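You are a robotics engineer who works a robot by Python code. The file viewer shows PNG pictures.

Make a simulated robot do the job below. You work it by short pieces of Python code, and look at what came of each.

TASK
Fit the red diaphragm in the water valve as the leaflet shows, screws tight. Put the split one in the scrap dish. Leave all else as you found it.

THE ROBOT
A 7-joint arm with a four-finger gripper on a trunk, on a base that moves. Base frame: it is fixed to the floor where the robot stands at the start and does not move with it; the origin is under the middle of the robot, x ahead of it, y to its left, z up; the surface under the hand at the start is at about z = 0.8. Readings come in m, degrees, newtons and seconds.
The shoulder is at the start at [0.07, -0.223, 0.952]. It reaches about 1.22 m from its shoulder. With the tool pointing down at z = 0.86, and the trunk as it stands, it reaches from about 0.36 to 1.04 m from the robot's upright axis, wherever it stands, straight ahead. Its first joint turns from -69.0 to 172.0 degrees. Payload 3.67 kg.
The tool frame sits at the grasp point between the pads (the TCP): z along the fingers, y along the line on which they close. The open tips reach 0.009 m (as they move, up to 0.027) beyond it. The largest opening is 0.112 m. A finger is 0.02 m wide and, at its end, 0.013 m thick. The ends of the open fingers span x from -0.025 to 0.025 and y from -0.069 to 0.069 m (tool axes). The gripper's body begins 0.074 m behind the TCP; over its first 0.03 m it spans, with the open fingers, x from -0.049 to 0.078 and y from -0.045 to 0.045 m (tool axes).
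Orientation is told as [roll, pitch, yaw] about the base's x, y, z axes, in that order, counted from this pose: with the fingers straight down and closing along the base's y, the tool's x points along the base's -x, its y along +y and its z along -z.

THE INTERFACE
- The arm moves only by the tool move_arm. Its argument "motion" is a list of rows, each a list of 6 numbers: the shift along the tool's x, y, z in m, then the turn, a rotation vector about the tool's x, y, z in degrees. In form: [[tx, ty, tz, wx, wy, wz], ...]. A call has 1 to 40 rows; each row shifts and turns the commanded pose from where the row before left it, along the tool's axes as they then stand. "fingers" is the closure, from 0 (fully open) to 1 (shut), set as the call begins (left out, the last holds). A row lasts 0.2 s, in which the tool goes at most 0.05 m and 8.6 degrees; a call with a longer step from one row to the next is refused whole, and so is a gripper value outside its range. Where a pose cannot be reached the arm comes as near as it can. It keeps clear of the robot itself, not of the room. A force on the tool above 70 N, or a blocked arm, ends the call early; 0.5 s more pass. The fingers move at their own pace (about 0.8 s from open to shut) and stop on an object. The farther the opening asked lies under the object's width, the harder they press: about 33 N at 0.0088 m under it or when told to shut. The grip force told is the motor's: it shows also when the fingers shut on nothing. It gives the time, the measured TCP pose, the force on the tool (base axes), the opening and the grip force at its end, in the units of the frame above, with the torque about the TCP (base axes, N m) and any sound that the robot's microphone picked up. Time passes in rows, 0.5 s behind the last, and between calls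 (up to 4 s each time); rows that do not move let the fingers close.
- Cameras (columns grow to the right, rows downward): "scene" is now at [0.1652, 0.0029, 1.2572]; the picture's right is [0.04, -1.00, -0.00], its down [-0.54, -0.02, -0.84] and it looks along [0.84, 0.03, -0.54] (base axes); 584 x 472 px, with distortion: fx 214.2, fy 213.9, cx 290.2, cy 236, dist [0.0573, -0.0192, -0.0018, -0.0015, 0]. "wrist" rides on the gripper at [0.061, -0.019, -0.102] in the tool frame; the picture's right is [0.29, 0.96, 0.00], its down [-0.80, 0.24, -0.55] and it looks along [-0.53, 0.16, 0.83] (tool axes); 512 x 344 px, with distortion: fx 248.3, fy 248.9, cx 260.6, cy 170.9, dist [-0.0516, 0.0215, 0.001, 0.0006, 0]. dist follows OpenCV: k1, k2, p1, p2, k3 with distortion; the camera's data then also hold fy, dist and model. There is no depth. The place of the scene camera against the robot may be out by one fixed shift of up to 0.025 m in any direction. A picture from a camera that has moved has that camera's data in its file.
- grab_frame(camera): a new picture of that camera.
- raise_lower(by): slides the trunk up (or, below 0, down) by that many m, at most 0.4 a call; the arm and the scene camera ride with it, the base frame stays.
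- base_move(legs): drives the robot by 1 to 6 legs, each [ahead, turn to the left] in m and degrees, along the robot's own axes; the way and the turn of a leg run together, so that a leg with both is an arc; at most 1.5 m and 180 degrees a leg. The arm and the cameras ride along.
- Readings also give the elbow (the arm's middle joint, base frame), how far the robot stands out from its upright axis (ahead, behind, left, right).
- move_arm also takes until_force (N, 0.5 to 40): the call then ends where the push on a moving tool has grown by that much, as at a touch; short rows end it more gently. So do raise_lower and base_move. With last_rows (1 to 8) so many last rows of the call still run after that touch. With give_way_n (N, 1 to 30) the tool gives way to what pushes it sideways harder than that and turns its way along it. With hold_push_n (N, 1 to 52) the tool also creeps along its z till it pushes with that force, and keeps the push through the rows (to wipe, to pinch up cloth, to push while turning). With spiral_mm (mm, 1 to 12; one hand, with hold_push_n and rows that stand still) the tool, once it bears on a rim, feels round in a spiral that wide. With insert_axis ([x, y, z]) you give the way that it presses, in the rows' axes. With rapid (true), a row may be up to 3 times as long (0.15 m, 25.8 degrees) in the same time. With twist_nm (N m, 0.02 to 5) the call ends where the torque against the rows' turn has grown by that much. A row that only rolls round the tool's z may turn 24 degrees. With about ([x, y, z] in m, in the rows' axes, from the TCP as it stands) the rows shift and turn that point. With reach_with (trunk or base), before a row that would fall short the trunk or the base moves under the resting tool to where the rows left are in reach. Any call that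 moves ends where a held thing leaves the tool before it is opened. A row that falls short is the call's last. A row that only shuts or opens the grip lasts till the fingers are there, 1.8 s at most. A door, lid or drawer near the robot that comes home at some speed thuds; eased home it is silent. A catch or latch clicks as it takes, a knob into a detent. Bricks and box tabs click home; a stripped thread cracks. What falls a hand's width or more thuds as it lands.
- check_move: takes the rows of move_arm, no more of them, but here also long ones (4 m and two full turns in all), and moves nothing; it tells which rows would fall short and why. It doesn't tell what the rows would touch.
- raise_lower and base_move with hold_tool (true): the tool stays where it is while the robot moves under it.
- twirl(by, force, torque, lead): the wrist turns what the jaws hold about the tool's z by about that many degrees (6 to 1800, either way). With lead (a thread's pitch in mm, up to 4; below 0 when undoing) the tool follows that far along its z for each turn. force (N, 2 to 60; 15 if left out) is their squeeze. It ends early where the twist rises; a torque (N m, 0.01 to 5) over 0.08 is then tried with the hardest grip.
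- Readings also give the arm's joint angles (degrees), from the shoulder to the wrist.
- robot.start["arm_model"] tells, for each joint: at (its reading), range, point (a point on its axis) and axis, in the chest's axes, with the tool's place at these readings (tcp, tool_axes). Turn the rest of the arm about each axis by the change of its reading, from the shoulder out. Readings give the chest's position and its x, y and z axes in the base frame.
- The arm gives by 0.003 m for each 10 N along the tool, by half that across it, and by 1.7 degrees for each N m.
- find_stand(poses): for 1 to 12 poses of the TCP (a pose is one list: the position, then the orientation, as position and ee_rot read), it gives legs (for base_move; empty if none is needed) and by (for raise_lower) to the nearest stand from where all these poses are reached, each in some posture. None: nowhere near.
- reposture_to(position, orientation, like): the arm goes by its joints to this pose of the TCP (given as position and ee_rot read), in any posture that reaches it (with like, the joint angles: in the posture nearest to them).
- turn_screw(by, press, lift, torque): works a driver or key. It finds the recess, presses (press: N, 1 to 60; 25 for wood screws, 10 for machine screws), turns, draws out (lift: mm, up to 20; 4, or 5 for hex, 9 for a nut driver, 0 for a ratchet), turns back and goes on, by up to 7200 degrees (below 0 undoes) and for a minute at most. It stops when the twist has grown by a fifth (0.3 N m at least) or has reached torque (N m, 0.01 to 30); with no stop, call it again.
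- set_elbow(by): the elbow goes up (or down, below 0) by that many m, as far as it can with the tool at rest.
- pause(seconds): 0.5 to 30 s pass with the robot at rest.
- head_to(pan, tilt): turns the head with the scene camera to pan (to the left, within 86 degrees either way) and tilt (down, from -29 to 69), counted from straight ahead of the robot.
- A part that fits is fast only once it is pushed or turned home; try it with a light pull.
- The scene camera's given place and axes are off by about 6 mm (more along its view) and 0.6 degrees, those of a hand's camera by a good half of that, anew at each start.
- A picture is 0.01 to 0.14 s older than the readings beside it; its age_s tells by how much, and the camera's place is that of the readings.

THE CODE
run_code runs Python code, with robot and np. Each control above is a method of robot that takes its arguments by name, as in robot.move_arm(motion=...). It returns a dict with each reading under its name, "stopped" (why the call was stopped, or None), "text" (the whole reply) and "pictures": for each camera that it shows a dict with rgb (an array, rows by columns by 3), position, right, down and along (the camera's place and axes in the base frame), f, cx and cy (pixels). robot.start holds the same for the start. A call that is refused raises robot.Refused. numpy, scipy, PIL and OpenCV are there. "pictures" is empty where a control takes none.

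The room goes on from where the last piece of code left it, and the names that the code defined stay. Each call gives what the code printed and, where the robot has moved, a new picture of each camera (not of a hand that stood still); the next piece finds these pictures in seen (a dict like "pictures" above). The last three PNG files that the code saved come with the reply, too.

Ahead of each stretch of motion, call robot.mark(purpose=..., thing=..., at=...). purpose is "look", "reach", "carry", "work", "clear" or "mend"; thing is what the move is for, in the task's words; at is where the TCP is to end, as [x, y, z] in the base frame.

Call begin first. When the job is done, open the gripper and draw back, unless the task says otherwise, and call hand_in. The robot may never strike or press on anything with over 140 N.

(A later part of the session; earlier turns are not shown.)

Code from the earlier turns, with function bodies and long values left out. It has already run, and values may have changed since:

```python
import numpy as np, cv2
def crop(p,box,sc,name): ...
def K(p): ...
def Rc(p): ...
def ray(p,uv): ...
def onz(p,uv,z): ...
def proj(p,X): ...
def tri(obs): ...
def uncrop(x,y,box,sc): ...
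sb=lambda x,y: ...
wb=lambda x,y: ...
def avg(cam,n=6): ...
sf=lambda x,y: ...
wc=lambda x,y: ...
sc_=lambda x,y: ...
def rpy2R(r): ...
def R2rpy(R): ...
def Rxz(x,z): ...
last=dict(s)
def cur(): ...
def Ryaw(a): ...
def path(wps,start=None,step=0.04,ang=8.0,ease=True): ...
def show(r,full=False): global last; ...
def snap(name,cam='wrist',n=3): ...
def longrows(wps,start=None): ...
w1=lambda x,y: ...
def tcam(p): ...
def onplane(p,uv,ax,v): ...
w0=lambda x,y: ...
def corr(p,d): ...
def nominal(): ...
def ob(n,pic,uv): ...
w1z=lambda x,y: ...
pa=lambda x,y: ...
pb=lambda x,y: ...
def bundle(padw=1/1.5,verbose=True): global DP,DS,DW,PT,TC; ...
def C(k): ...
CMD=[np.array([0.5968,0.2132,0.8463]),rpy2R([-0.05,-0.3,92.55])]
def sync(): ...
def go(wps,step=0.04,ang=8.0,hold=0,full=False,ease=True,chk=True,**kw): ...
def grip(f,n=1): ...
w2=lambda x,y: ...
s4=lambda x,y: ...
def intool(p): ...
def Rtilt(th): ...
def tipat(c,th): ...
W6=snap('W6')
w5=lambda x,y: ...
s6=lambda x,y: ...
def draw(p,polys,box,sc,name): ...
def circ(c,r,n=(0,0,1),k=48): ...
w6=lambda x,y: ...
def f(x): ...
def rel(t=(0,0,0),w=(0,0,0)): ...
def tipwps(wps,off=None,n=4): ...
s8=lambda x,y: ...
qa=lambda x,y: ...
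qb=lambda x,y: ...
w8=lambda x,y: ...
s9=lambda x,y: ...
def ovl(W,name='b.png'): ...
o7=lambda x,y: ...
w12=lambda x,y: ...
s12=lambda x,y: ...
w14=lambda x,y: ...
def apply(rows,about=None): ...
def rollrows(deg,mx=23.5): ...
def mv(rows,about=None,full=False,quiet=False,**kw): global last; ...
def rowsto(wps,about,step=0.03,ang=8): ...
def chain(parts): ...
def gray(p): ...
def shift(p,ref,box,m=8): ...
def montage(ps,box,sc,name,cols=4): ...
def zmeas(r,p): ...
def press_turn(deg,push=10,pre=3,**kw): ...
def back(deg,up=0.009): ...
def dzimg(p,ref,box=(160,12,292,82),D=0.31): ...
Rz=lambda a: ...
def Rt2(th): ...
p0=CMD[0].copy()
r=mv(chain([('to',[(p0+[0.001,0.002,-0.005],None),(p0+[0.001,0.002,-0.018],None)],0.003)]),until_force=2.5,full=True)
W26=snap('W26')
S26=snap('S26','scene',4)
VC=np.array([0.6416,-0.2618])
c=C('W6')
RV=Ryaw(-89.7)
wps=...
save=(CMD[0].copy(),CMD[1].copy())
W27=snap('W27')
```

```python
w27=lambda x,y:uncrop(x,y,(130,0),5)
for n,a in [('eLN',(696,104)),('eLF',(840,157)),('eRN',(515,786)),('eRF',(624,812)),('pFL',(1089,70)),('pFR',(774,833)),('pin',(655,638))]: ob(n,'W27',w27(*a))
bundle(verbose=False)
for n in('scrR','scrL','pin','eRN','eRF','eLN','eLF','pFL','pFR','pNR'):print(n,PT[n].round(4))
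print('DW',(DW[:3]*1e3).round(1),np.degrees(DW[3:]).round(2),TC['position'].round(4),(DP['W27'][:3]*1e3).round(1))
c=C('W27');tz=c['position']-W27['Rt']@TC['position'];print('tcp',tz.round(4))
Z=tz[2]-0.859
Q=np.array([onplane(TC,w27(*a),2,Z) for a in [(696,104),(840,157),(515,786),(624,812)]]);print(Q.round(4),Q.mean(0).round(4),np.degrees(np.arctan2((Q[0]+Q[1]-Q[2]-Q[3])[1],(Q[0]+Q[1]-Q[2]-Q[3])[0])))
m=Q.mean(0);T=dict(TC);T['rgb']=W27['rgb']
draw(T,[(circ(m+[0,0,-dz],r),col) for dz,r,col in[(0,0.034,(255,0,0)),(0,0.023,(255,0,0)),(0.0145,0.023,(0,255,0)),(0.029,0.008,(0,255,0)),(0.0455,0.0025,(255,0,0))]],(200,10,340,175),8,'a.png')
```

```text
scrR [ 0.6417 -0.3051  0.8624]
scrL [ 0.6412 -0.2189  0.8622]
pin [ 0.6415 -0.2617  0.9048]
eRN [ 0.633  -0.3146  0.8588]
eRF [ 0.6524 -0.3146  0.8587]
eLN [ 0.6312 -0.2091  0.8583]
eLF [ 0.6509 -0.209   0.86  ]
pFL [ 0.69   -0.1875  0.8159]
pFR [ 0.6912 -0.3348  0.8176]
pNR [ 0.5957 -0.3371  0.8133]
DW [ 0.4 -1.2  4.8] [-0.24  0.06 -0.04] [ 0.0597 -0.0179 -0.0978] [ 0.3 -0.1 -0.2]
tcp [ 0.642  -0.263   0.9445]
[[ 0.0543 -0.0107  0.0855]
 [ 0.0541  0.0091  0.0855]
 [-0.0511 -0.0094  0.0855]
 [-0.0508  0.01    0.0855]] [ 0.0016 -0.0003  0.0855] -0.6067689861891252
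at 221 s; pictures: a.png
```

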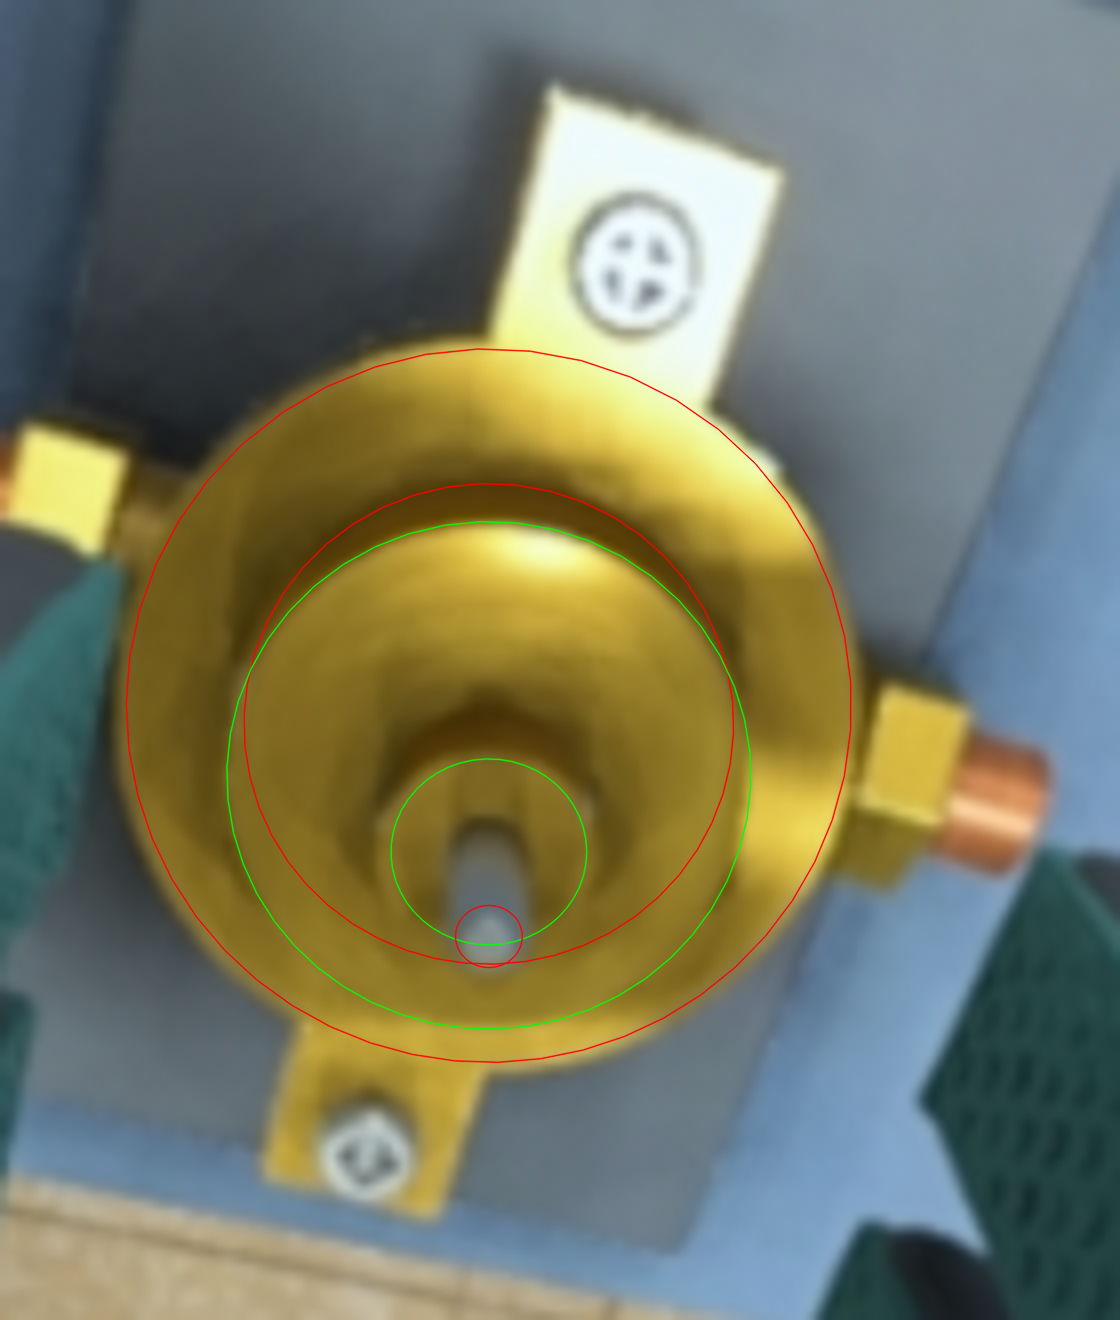

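```python
go([rel((0.0016,-0.0003,0.03),(0,0,-0.6)),rel((0.0016,-0.0003,0.0575),(0,0,-0.6))],step=0.02,hold=1)
W28=snap('W28')
grip(1.0,2)
COV=(CMD[0].copy(),CMD[1].copy());W29=snap('W29');COVread=(last['position'],W29['position'])
montage([W28,W29],(150,20,390,240),3,'a.png',2)
```

```text
{'t': 222.1, 'position': [0.638, -0.2599, 0.8873], 'ee_rot': [0.3, -0.3, -89.1], 'ft_force': [-1.0, 0.9, 0.2], 'torque': [-0.01, -0.03, -0.01], 'opening': 0.0596, 'gripper_force': 0.0, 'joint angles': [151.4, 39.7, 29.3, 116.2, -53.5, -64.7, 132.5], 'elbow': [0.2933, -0.5421, 1.2947]} {'stopped': None, "joints allow a turn about the tool's z of": [110.0, -320.0]}
  err mm [-3.3  0.3 -0.2] deg [-0.3 -0.3  0. ]
{'t': 222.8, 'position': [0.6418, -0.2617, 0.8873], 'ee_rot': [0.5, -0.1, -89.1], 'ft_force': [3.8, -0.8, 0.6], 'torque': [-0.01, -0.05, -0.02], 'opening': 0.0453, 'gripper_force': 32.9, 'joint angles': [151.4, 39.6, 29.2, 116.1, -53.5, -64.6, 132.5], 'elbow': [0.2933, -0.5421, 1.2947]} {'stopped': None, 'mean force': [2.09, -0.15, 0.27], "joints allow a turn about the tool's z of": [110.0, -320.0]}
at 223 s; pictures: scene, wrist, a.png
```

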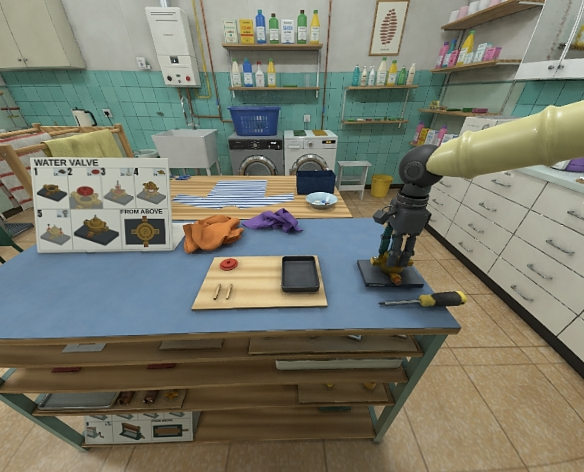

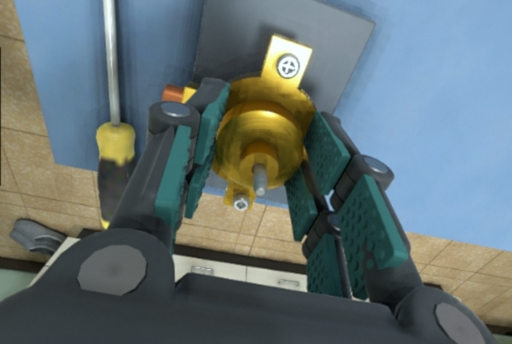

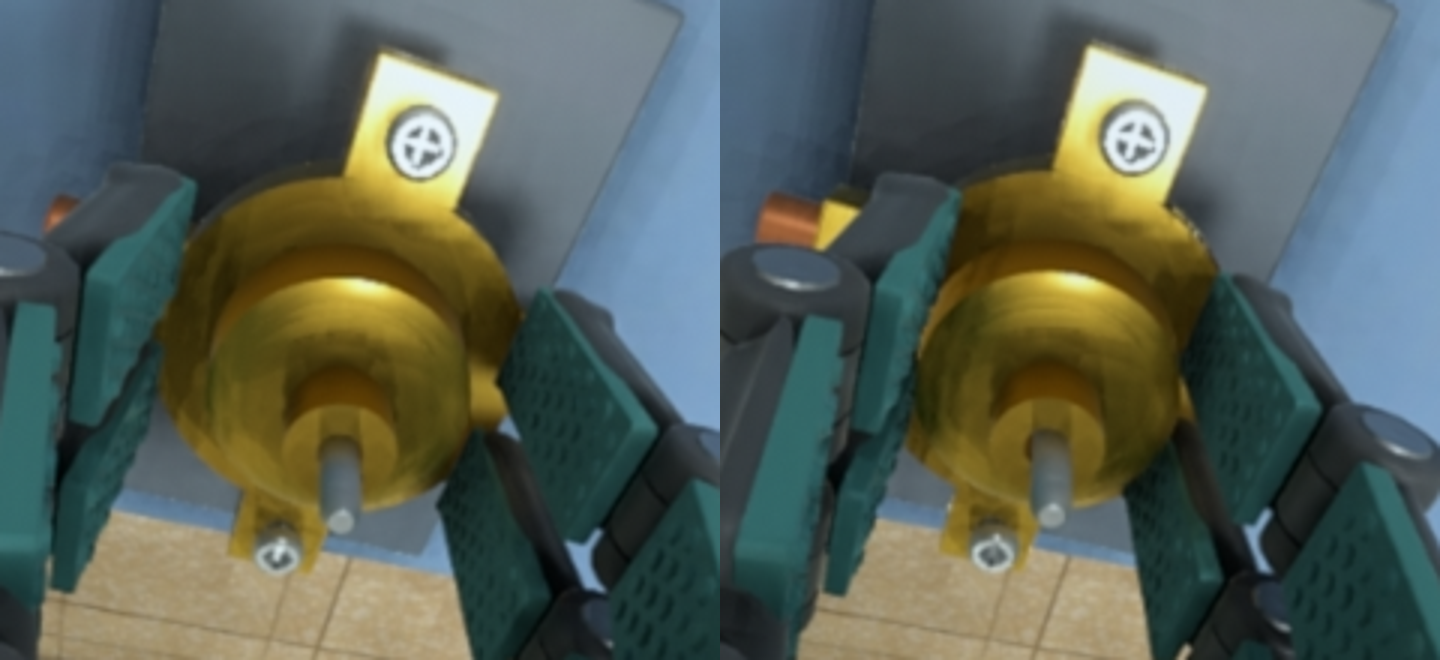

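```python
robot.mark(purpose='carry',thing='cover of the water valve',at=[0.556,0.187,0.846])
r=go([(CMD[0]+[0.0006,-0.0002,0.002],None),(CMD[0]+[0.0006,-0.0002,0.014],None)],step=0.004,hold=3,until_force=7)
W30=snap('W30');S30=snap('S30','scene',4);crop(W30,(150,20,390,240),4,'a.png');crop(S30,(355,215,435,295),12,'b.png')
```

```text
{'t': 224.6, 'position': [0.6403, -0.2613, 0.8993], 'ee_rot': [0.1, 0.0, -89.2], 'ft_force': [0.5, 0.4, -1.7], 'torque': [0.01, 0.0, 0.0], 'opening': 0.0453, 'gripper_force': 32.3, 'joint angles': [152.3, 39.6, 29.4, 115.4, -52.3, -65.9, 131.5], 'elbow': [0.2896, -0.5425, 1.2976]} {'stopped': None, 'mean force': [0.06, -0.24, -1.62], "joints allow a turn about the tool's z of": [110.0, -320.0]}
  err mm [-1.6 -0.9 -2.2] deg [ 0.  -0.1 -0.1]
at 225 s; pictures: scene, wrist, a.png, b.png
```

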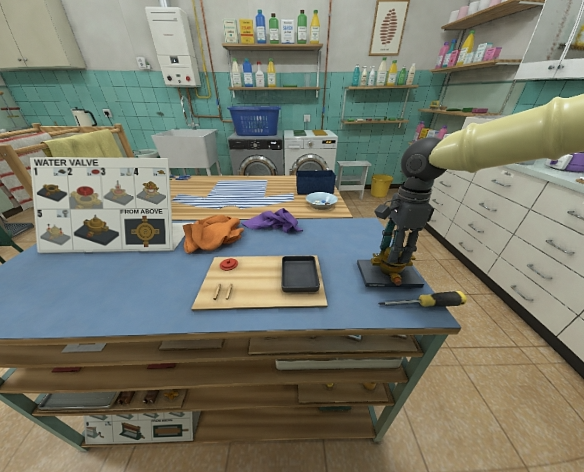

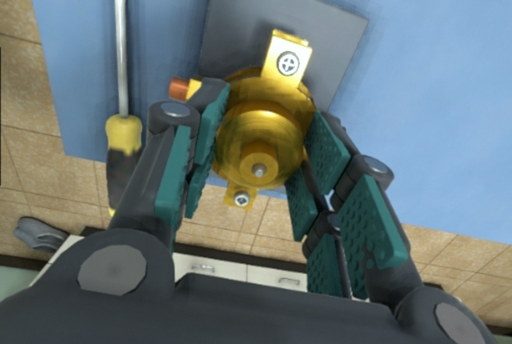

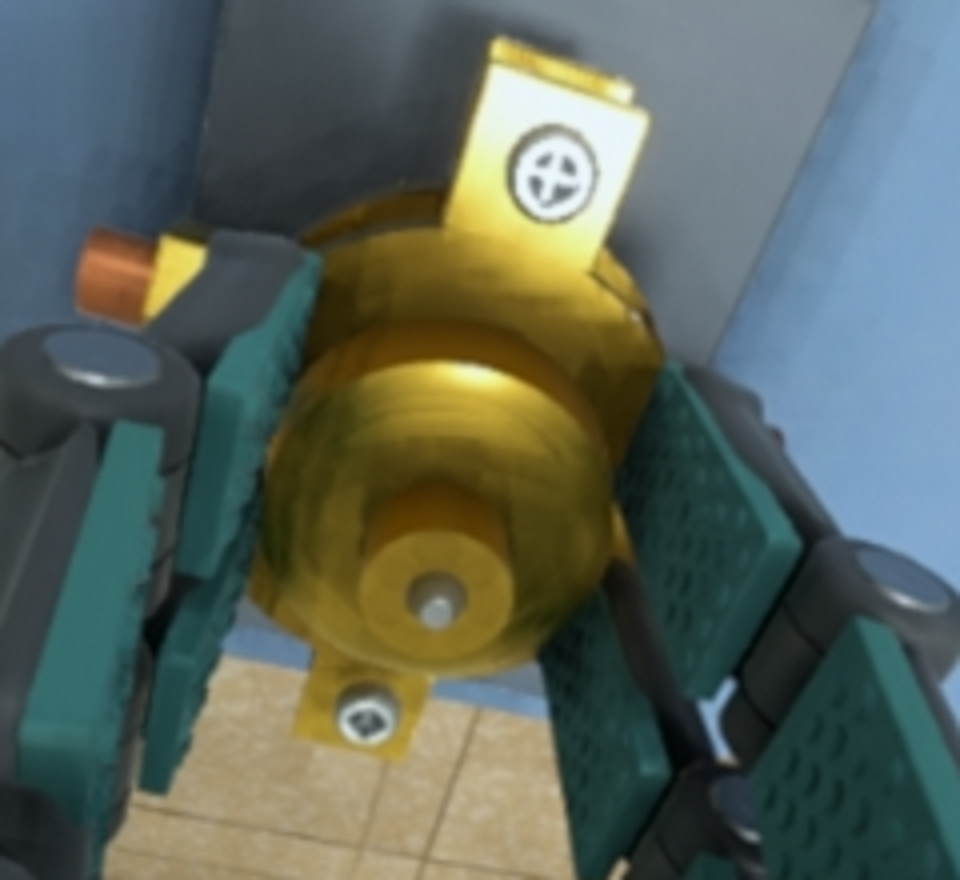

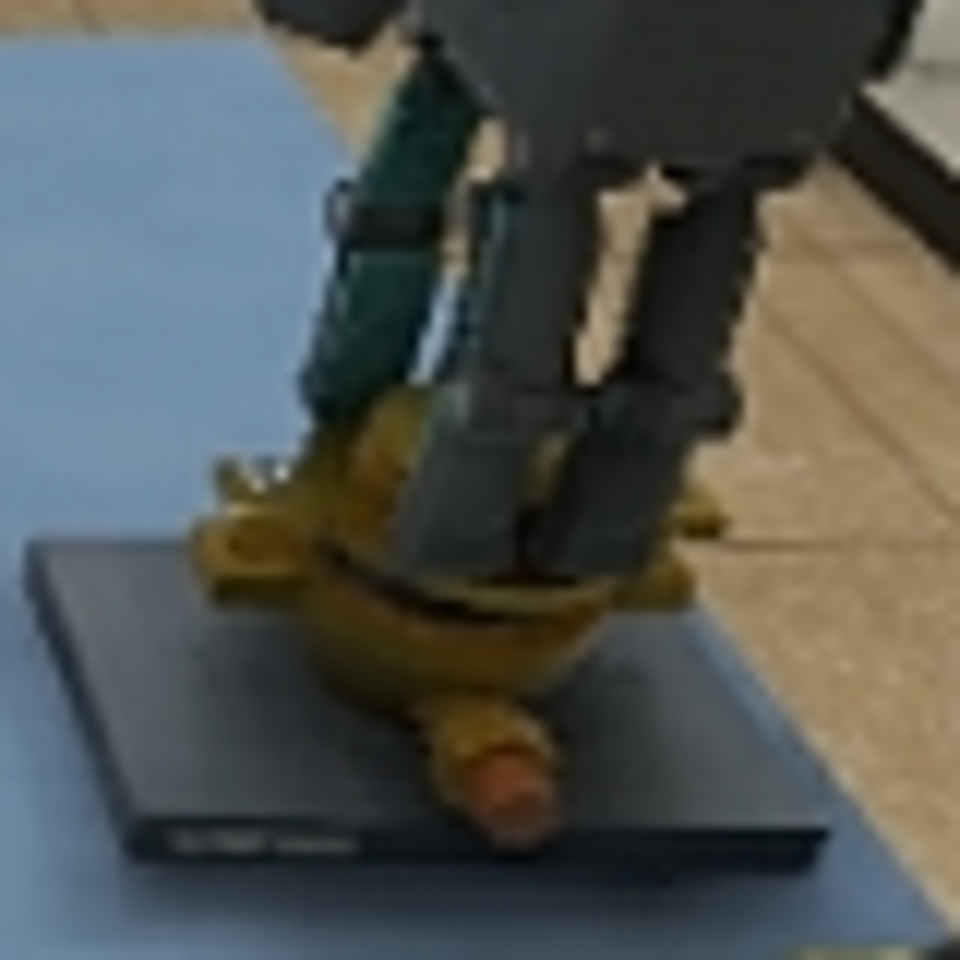

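```python
COV14=(CMD[0].copy(),CMD[1].copy())
p=CMD[0].copy()
go([(p+[0,0,0.03],None),(p+[0,0,0.056],None)],step=0.016,hold=1)
W31=snap('W31');S31=snap('S31','scene',4);COV70=(CMD[0].copy(),CMD[1].copy())
crop(W31,(150,0,390,240),4,'a.png');crop(S31,(355,205,435,295),12,'b.png')
```

```text
{'t': 226.1, 'position': [0.642, -0.2616, 0.9565], 'ee_rot': [0.1, 0.0, -89.2], 'ft_force': [0.1, 0.9, -2.2], 'torque': [-0.01, 0.01, 0.0], 'opening': 0.0453, 'gripper_force': 33.2, 'joint angles': [155.2, 39.7, 31.4, 112.6, -49.0, -71.3, 129.7], 'elbow': [0.2723, -0.5406, 1.3111]} {'stopped': None, "joints allow a turn about the tool's z of": [100.0, -320.0]}
  err mm [ 0.1 -1.2 -1. ] deg [ 0.  -0.1 -0.1]
at 226 s; pictures: scene, wrist, a.png, b.png
```

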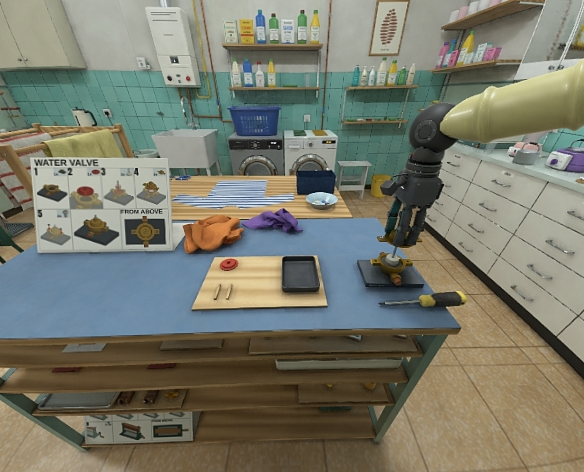

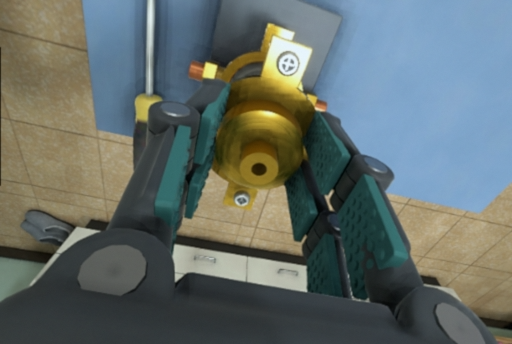

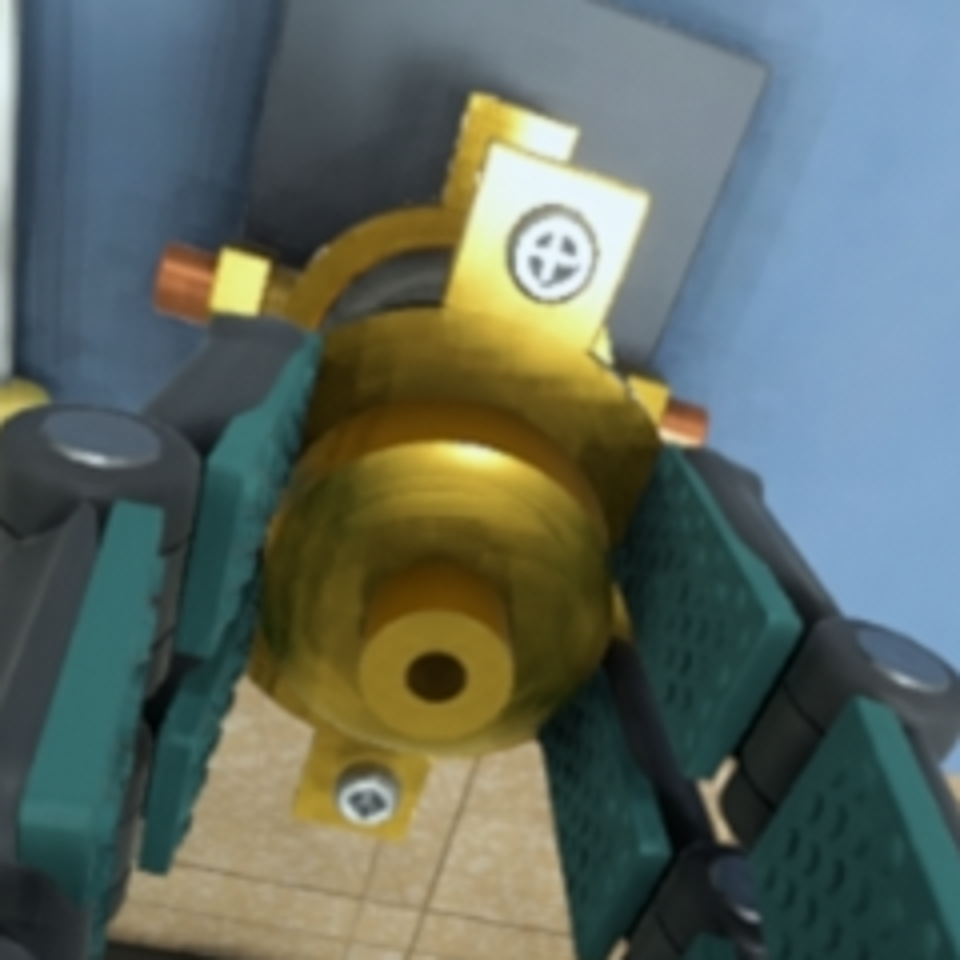

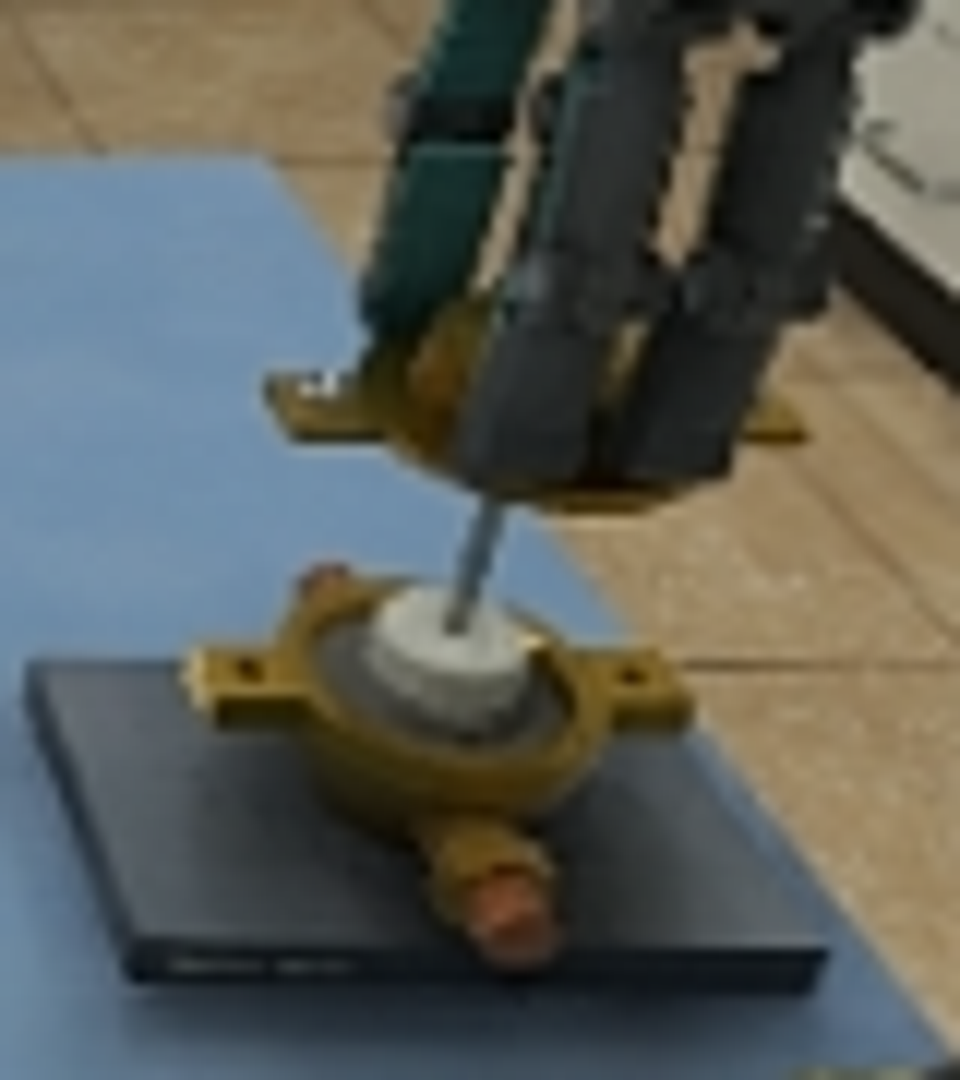

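```python
ST=np.array([0.556,0.1885])
go([([0.615,-0.225,0.965],None),([0.56,0.05,0.945],None),([*ST,0.90],Ryaw(-87.5)),([*ST,0.868],None)],hold=1)
W32=snap('W32');S32=snap('S32','scene',4);crop(W32,(60,0,460,240),3.3,'a.png');crop(S32,(180,230,280,320),11,'b.png')
```

```text
{'t': 229.4, 'position': [0.5562, 0.1867, 0.8669], 'ee_rot': [0.2, -0.2, -87.6], 'ft_force': [-0.4, -1.2, -1.9], 'torque': [0.02, 0.04, -0.03], 'opening': 0.0453, 'gripper_force': 32.9, 'joint angles': [144.5, -2.2, 51.6, 107.6, -33.7, -52.4, 156.2], 'elbow': [0.3864, -0.175, 1.3563]} {'stopped': None, "joints allow a turn about the tool's z of": [40.0, -350.0]}
  err mm [ 0.2 -1.8 -1.1] deg [-0.2 -0.2 -0.1]
at 229 s; pictures: scene, wrist, a.png, b.png
```

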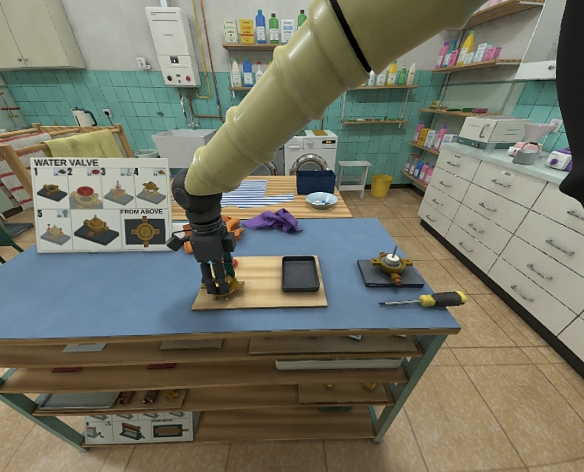

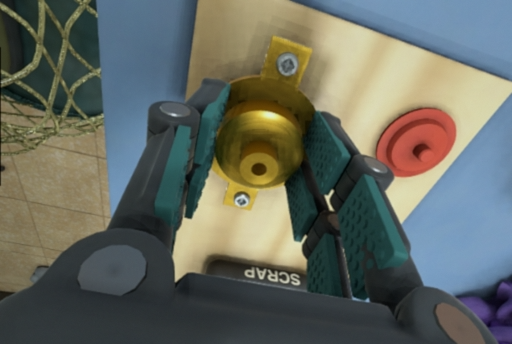

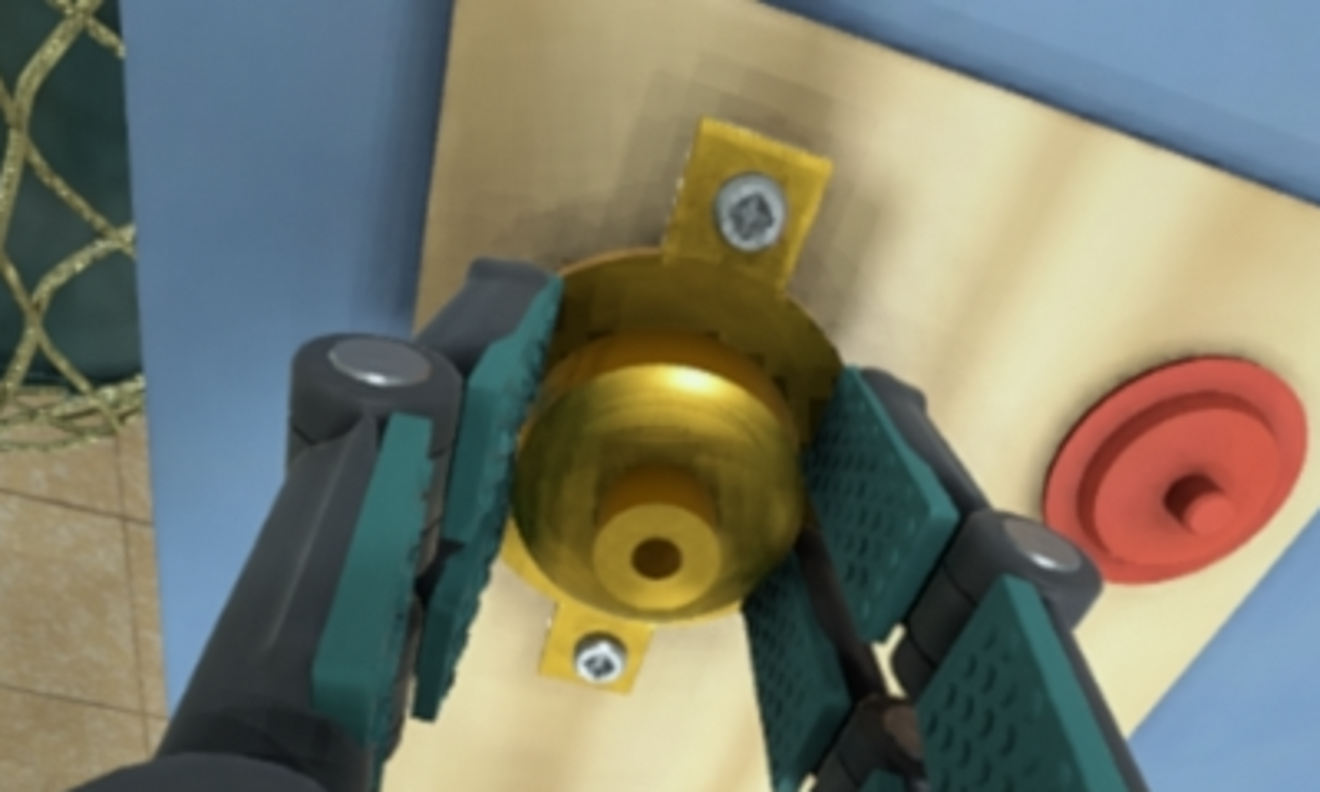

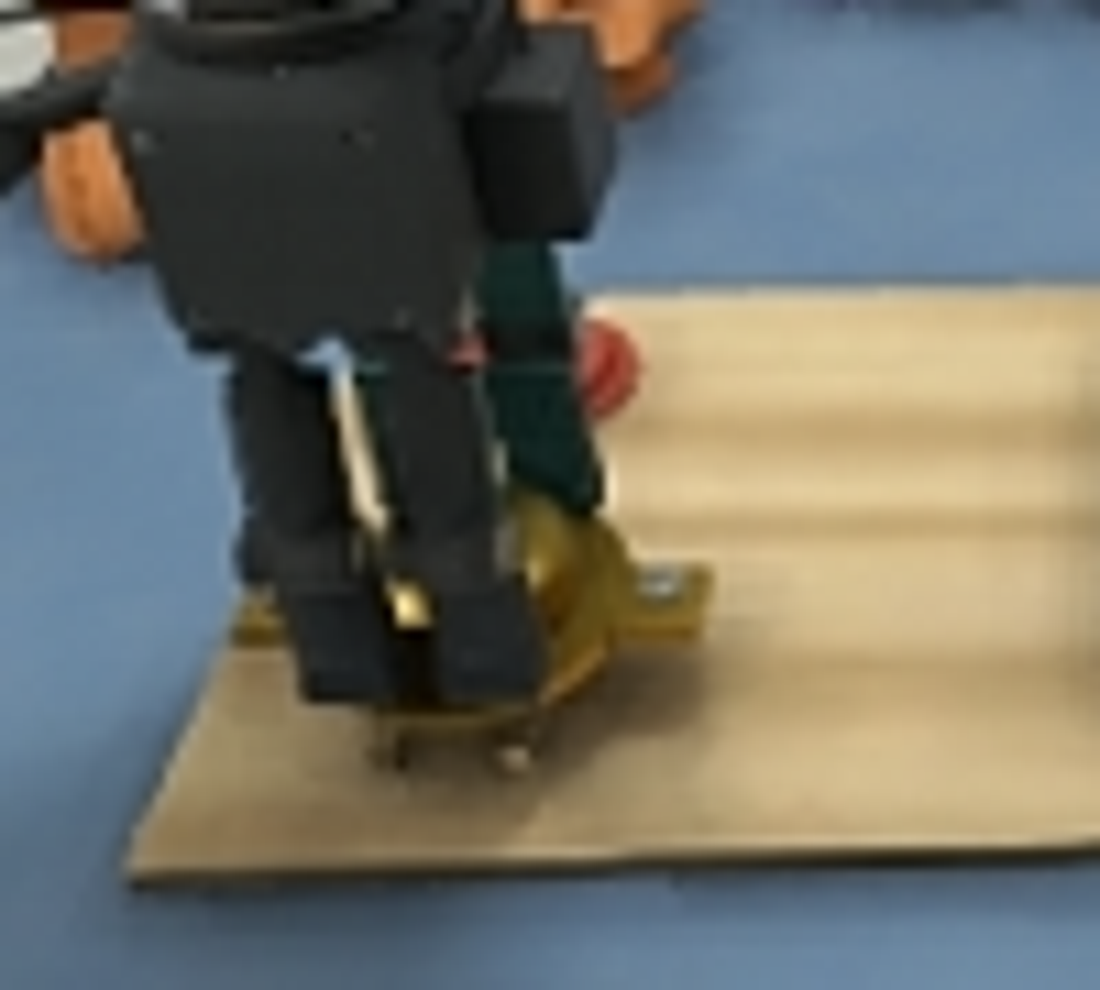

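```python
w32=lambda x,y:uncrop(x,y,(60,0),3.3)
ob('knob','W32',w32(1209,513));bundle(verbose=False)
a=onz(C('W2'),w2(788,205),0.8135);print('strip far end',a.round(4),PT['st1'].round(4),PT['st2'].round(4),PT['knob'].round(4))
cx=(a[0]+PT['st1'][0])/2-0.0006;print(cx)
p=np.array([np.clip(cx+0.0005,0.552,0.560),0.1893,0])
r=go([(p+[0,0,0.856],None),(p+[0,0,0.840],None)],step=0.005,until_force=3,hold=0)
CMD[0]=np.array([p[0],p[1],r['position'][2]+0.0008]);CMD[1]=Ryaw(-87.5)
W33=snap('W33');crop(W33,(60,0,460,240),3.3,'a.png')
```

```text
strip far end [0.5809 0.1759 0.8135] [0.5311 0.1723 0.8139] [0.5298 0.2027 0.8131] [0.6644 0.2061 0.8224]
0.5554026197267898
{'t': 230.9, 'position': [0.5557, 0.1886, 0.8524], 'ee_rot': [0.2, -0.3, -87.6], 'ft_force': [-0.6, -0.2, -2.0], 'torque': [-0.02, 0.02, 0.01], 'opening': 0.0453, 'gripper_force': 32.5, 'joint angles': [144.1, -3.1, 50.8, 107.9, -33.7, -50.9, 156.2], 'elbow': [0.392, -0.1656, 1.3552]} {'stopped': "stopped in row 5: the force on the tool changed by as much as was asked; the commanded pose now lies on the row's line, as far along as the tool got", "joints allow a turn about the tool's z of": [30.0, -350.0], 'stopped in row 5': "the force on the tool changed by as much as was asked; the commanded pose now lies on the row's line, as far along as the tool got"}
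at 231 s; pictures: scene, wrist, a.png
```

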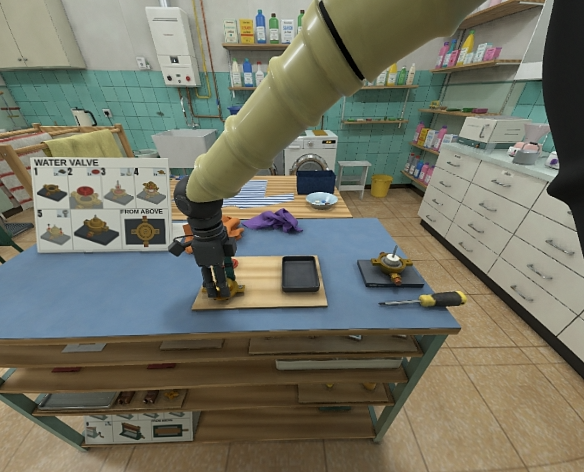

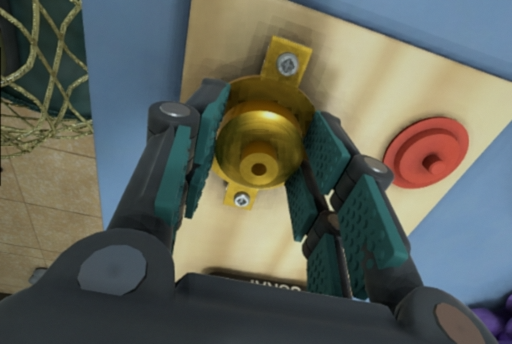

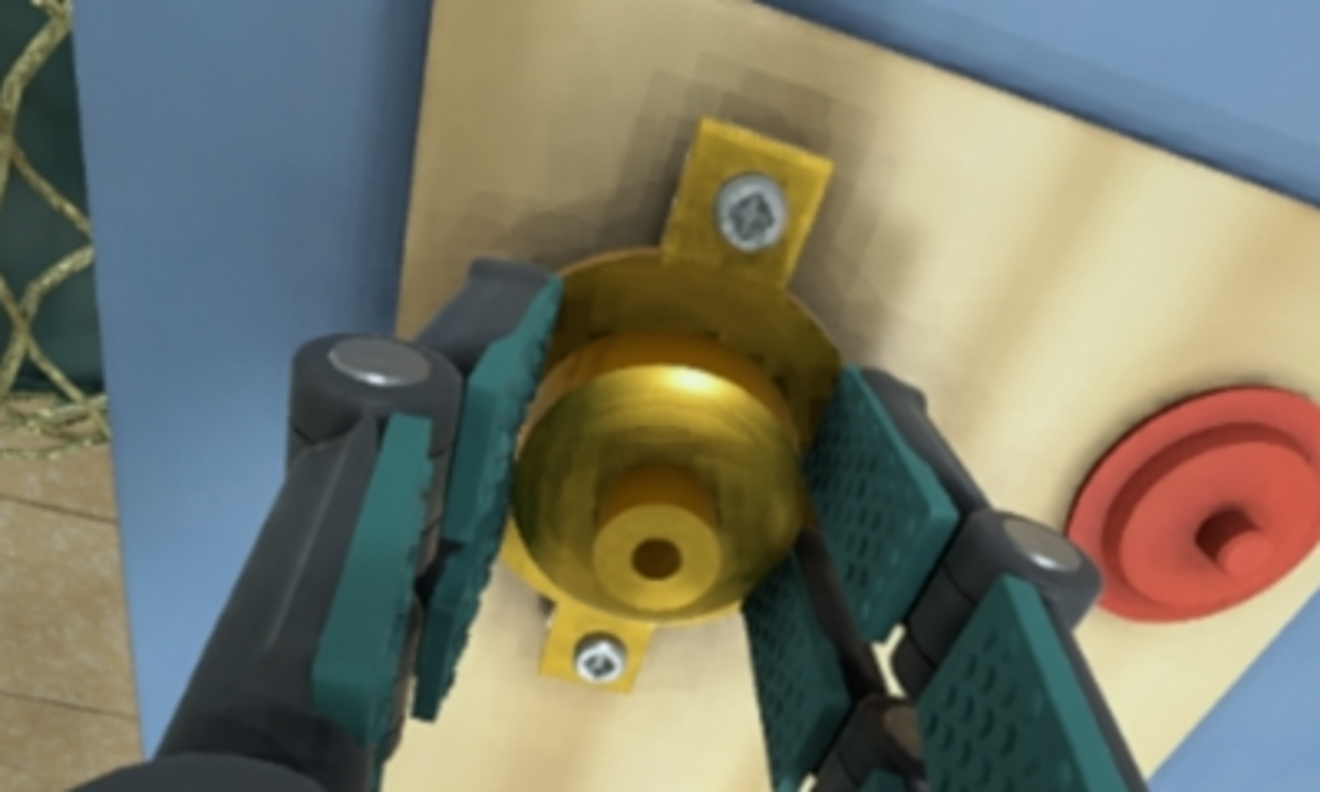

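```python
r=mv([[0]*6]*6,hold_push_n=3,full=True)
W34=snap('W34');crop(W34,(60,0,460,240),3.3,'a.png');print(W34['position']-W33['position'])
```

```text
t: 232.3
position: [0.5545, 0.1896, 0.8522]
ee_rot: [0.2, -0.3, -87.6]
ft_force: [-0.7, -0.5, 0.8]
mean force: [-0.48, 0.24, 1.15]
torque: [0.03, 0.09, 0.06]
opening: 0.0453
gripper_force: 32.7
joint angles: [144.2, -3.2, 50.8, 107.9, -33.6, -50.9, 156.1]
elbow: [0.3918, -0.1664, 1.3521]
joints allow a turn about the tool's z of: [30.0, -350.0]
trunk travel left (down, up): [-0.396, 0.444]
robot x, y, heading: [-0.0006, -0.0013, -0.3]
stands out: [0.615, 0.28, 0.3, 0.3]
chest position: [0.0003, -0.0007, 0.9489]
chest axes: [[1.0, 0.0, -0.0002], [0.0, 1.0, 0.0001], [0.0002, -0.0001, 1.0]]
head pan, tilt: [2.2, 32.9]
  err mm [-1.4  0.3 -1. ] deg [-0.3 -0.2 -0.1]
[-0.0013 -0.0015  0.0005]
at 232 s; pictures: scene, wrist, a.png
```

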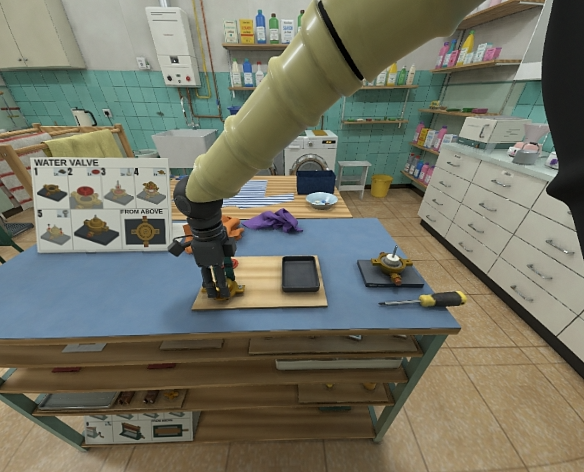

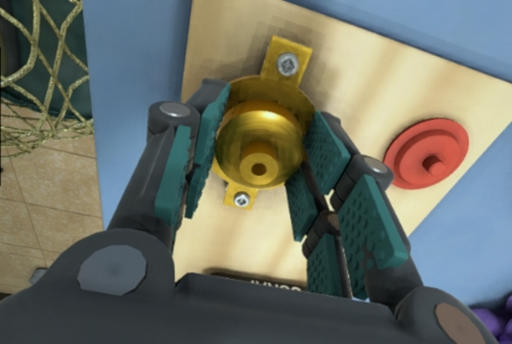

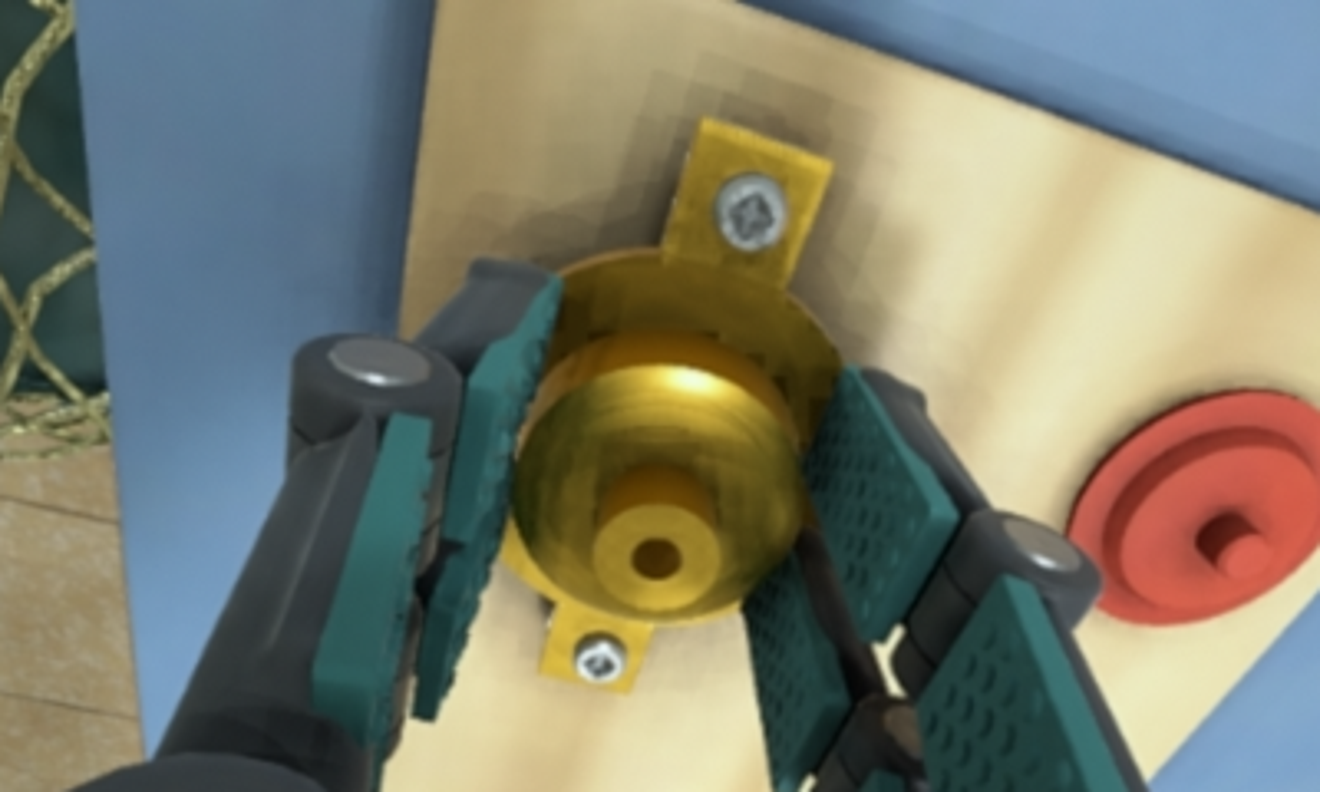

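```python
CMD[0][2]=0.8522
robot.mark(purpose='clear',thing='cover of the water valve',at=[0.556,0.189,0.90])
grip(0.5,2);COVREST=(CMD[0].copy(),CMD[1].copy());W35=snap('W35');crop(W35,(60,0,460,240),3.3,'a.png')
```

```text
{'t': 233.1, 'position': [0.5562, 0.1888, 0.8501], 'ee_rot': [0.2, -0.3, -87.6], 'ft_force': [-0.9, -0.7, 0.0], 'torque': [-0.01, 0.01, 0.03], 'opening': 0.0559, 'gripper_force': 0.1, 'joint angles': [144.1, -3.2, 50.7, 107.9, -33.6, -50.8, 156.1], 'elbow': [0.3926, -0.1654, 1.3545]} {'stopped': None, 'mean force': [-0.32, 0.15, 0.34], "joints allow a turn about the tool's z of": [30.0, -350.0]}
at 233 s; pictures: scene, wrist, a.png
```

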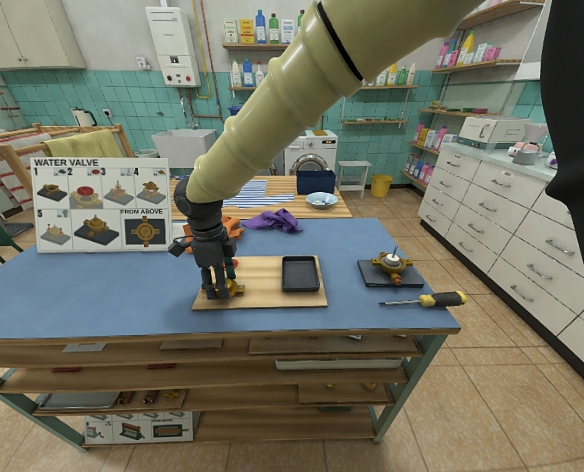

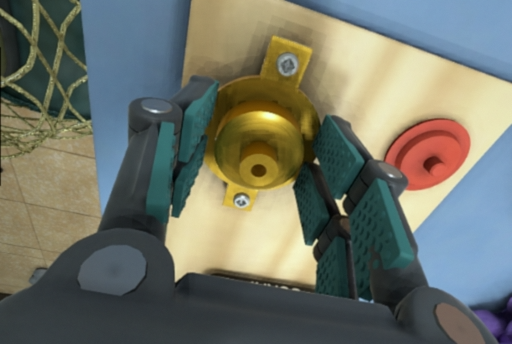

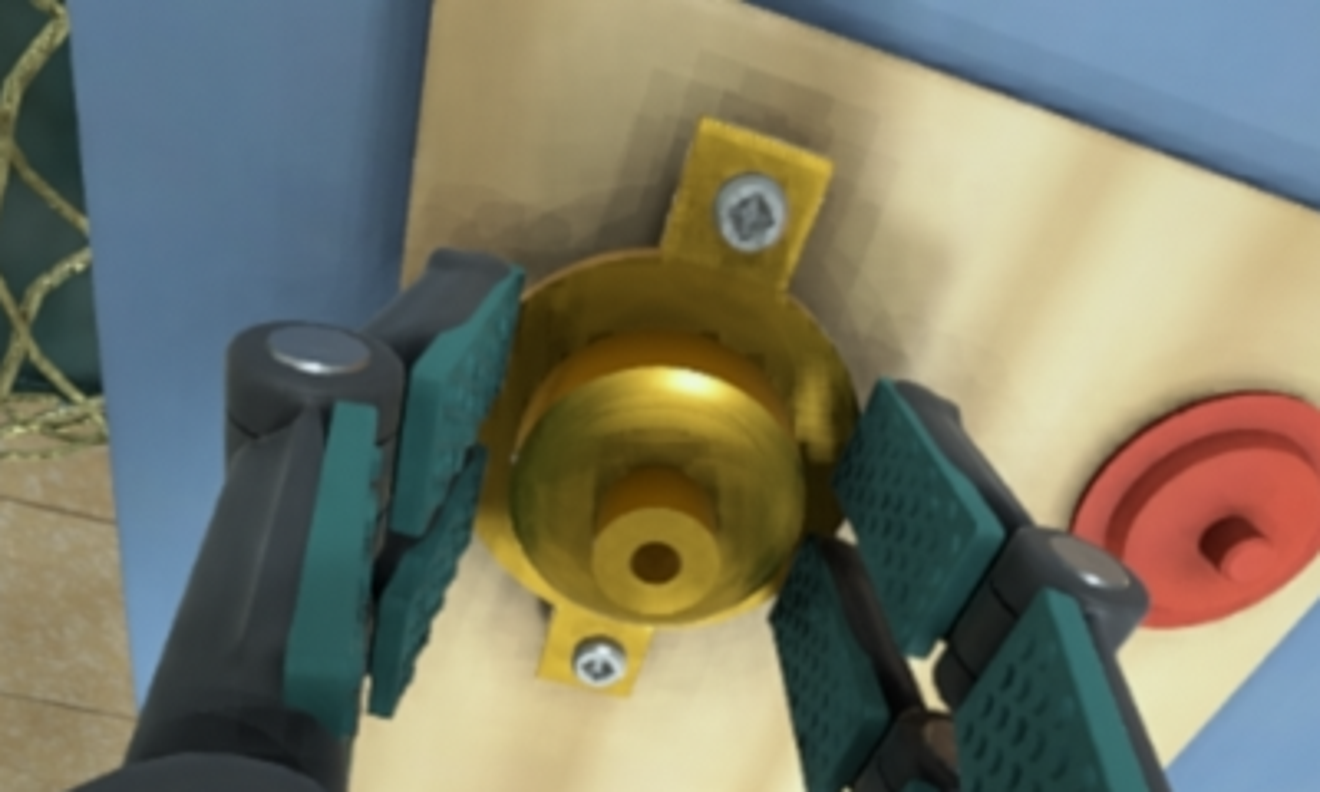

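```python
robot.mark(purpose='reach',thing='push pin of the water valve',at=[0.642,-0.262,0.884])
RV=Ryaw(-89.1)
go([(CMD[0]+[0,0,0.045],None),([0.58,0.08,0.94],None),([0.6425,-0.2612,0.945],RV)],hold=2)
W36=snap('W36');S36=snap('S36','scene',4);crop(W36,(190,10,350,180),8,'a.png');crop(S36,(360,230,430,295),16,'b.png')
```

```text
{'t': 236.7, 'position': [0.6409, -0.2614, 0.9441], 'ee_rot': [0.0, -0.1, -89.0], 'ft_force': [0.1, 0.1, 0.0], 'torque': [-0.02, 0.0, 0.01], 'opening': 0.0559, 'gripper_force': 0.1, 'joint angles': [155.9, 37.9, 28.5, 113.2, -47.7, -68.5, 128.2], 'elbow': [0.2721, -0.5297, 1.3217]} {'stopped': None, 'mean force': [0.14, -0.64, -0.04], "joints allow a turn about the tool's z of": [100.0, -320.0]}
  err mm [-1.6 -0.2 -0.9] deg [-0.1 -0.   0.1]
at 237 s; pictures: scene, wrist, a.png, b.png
```

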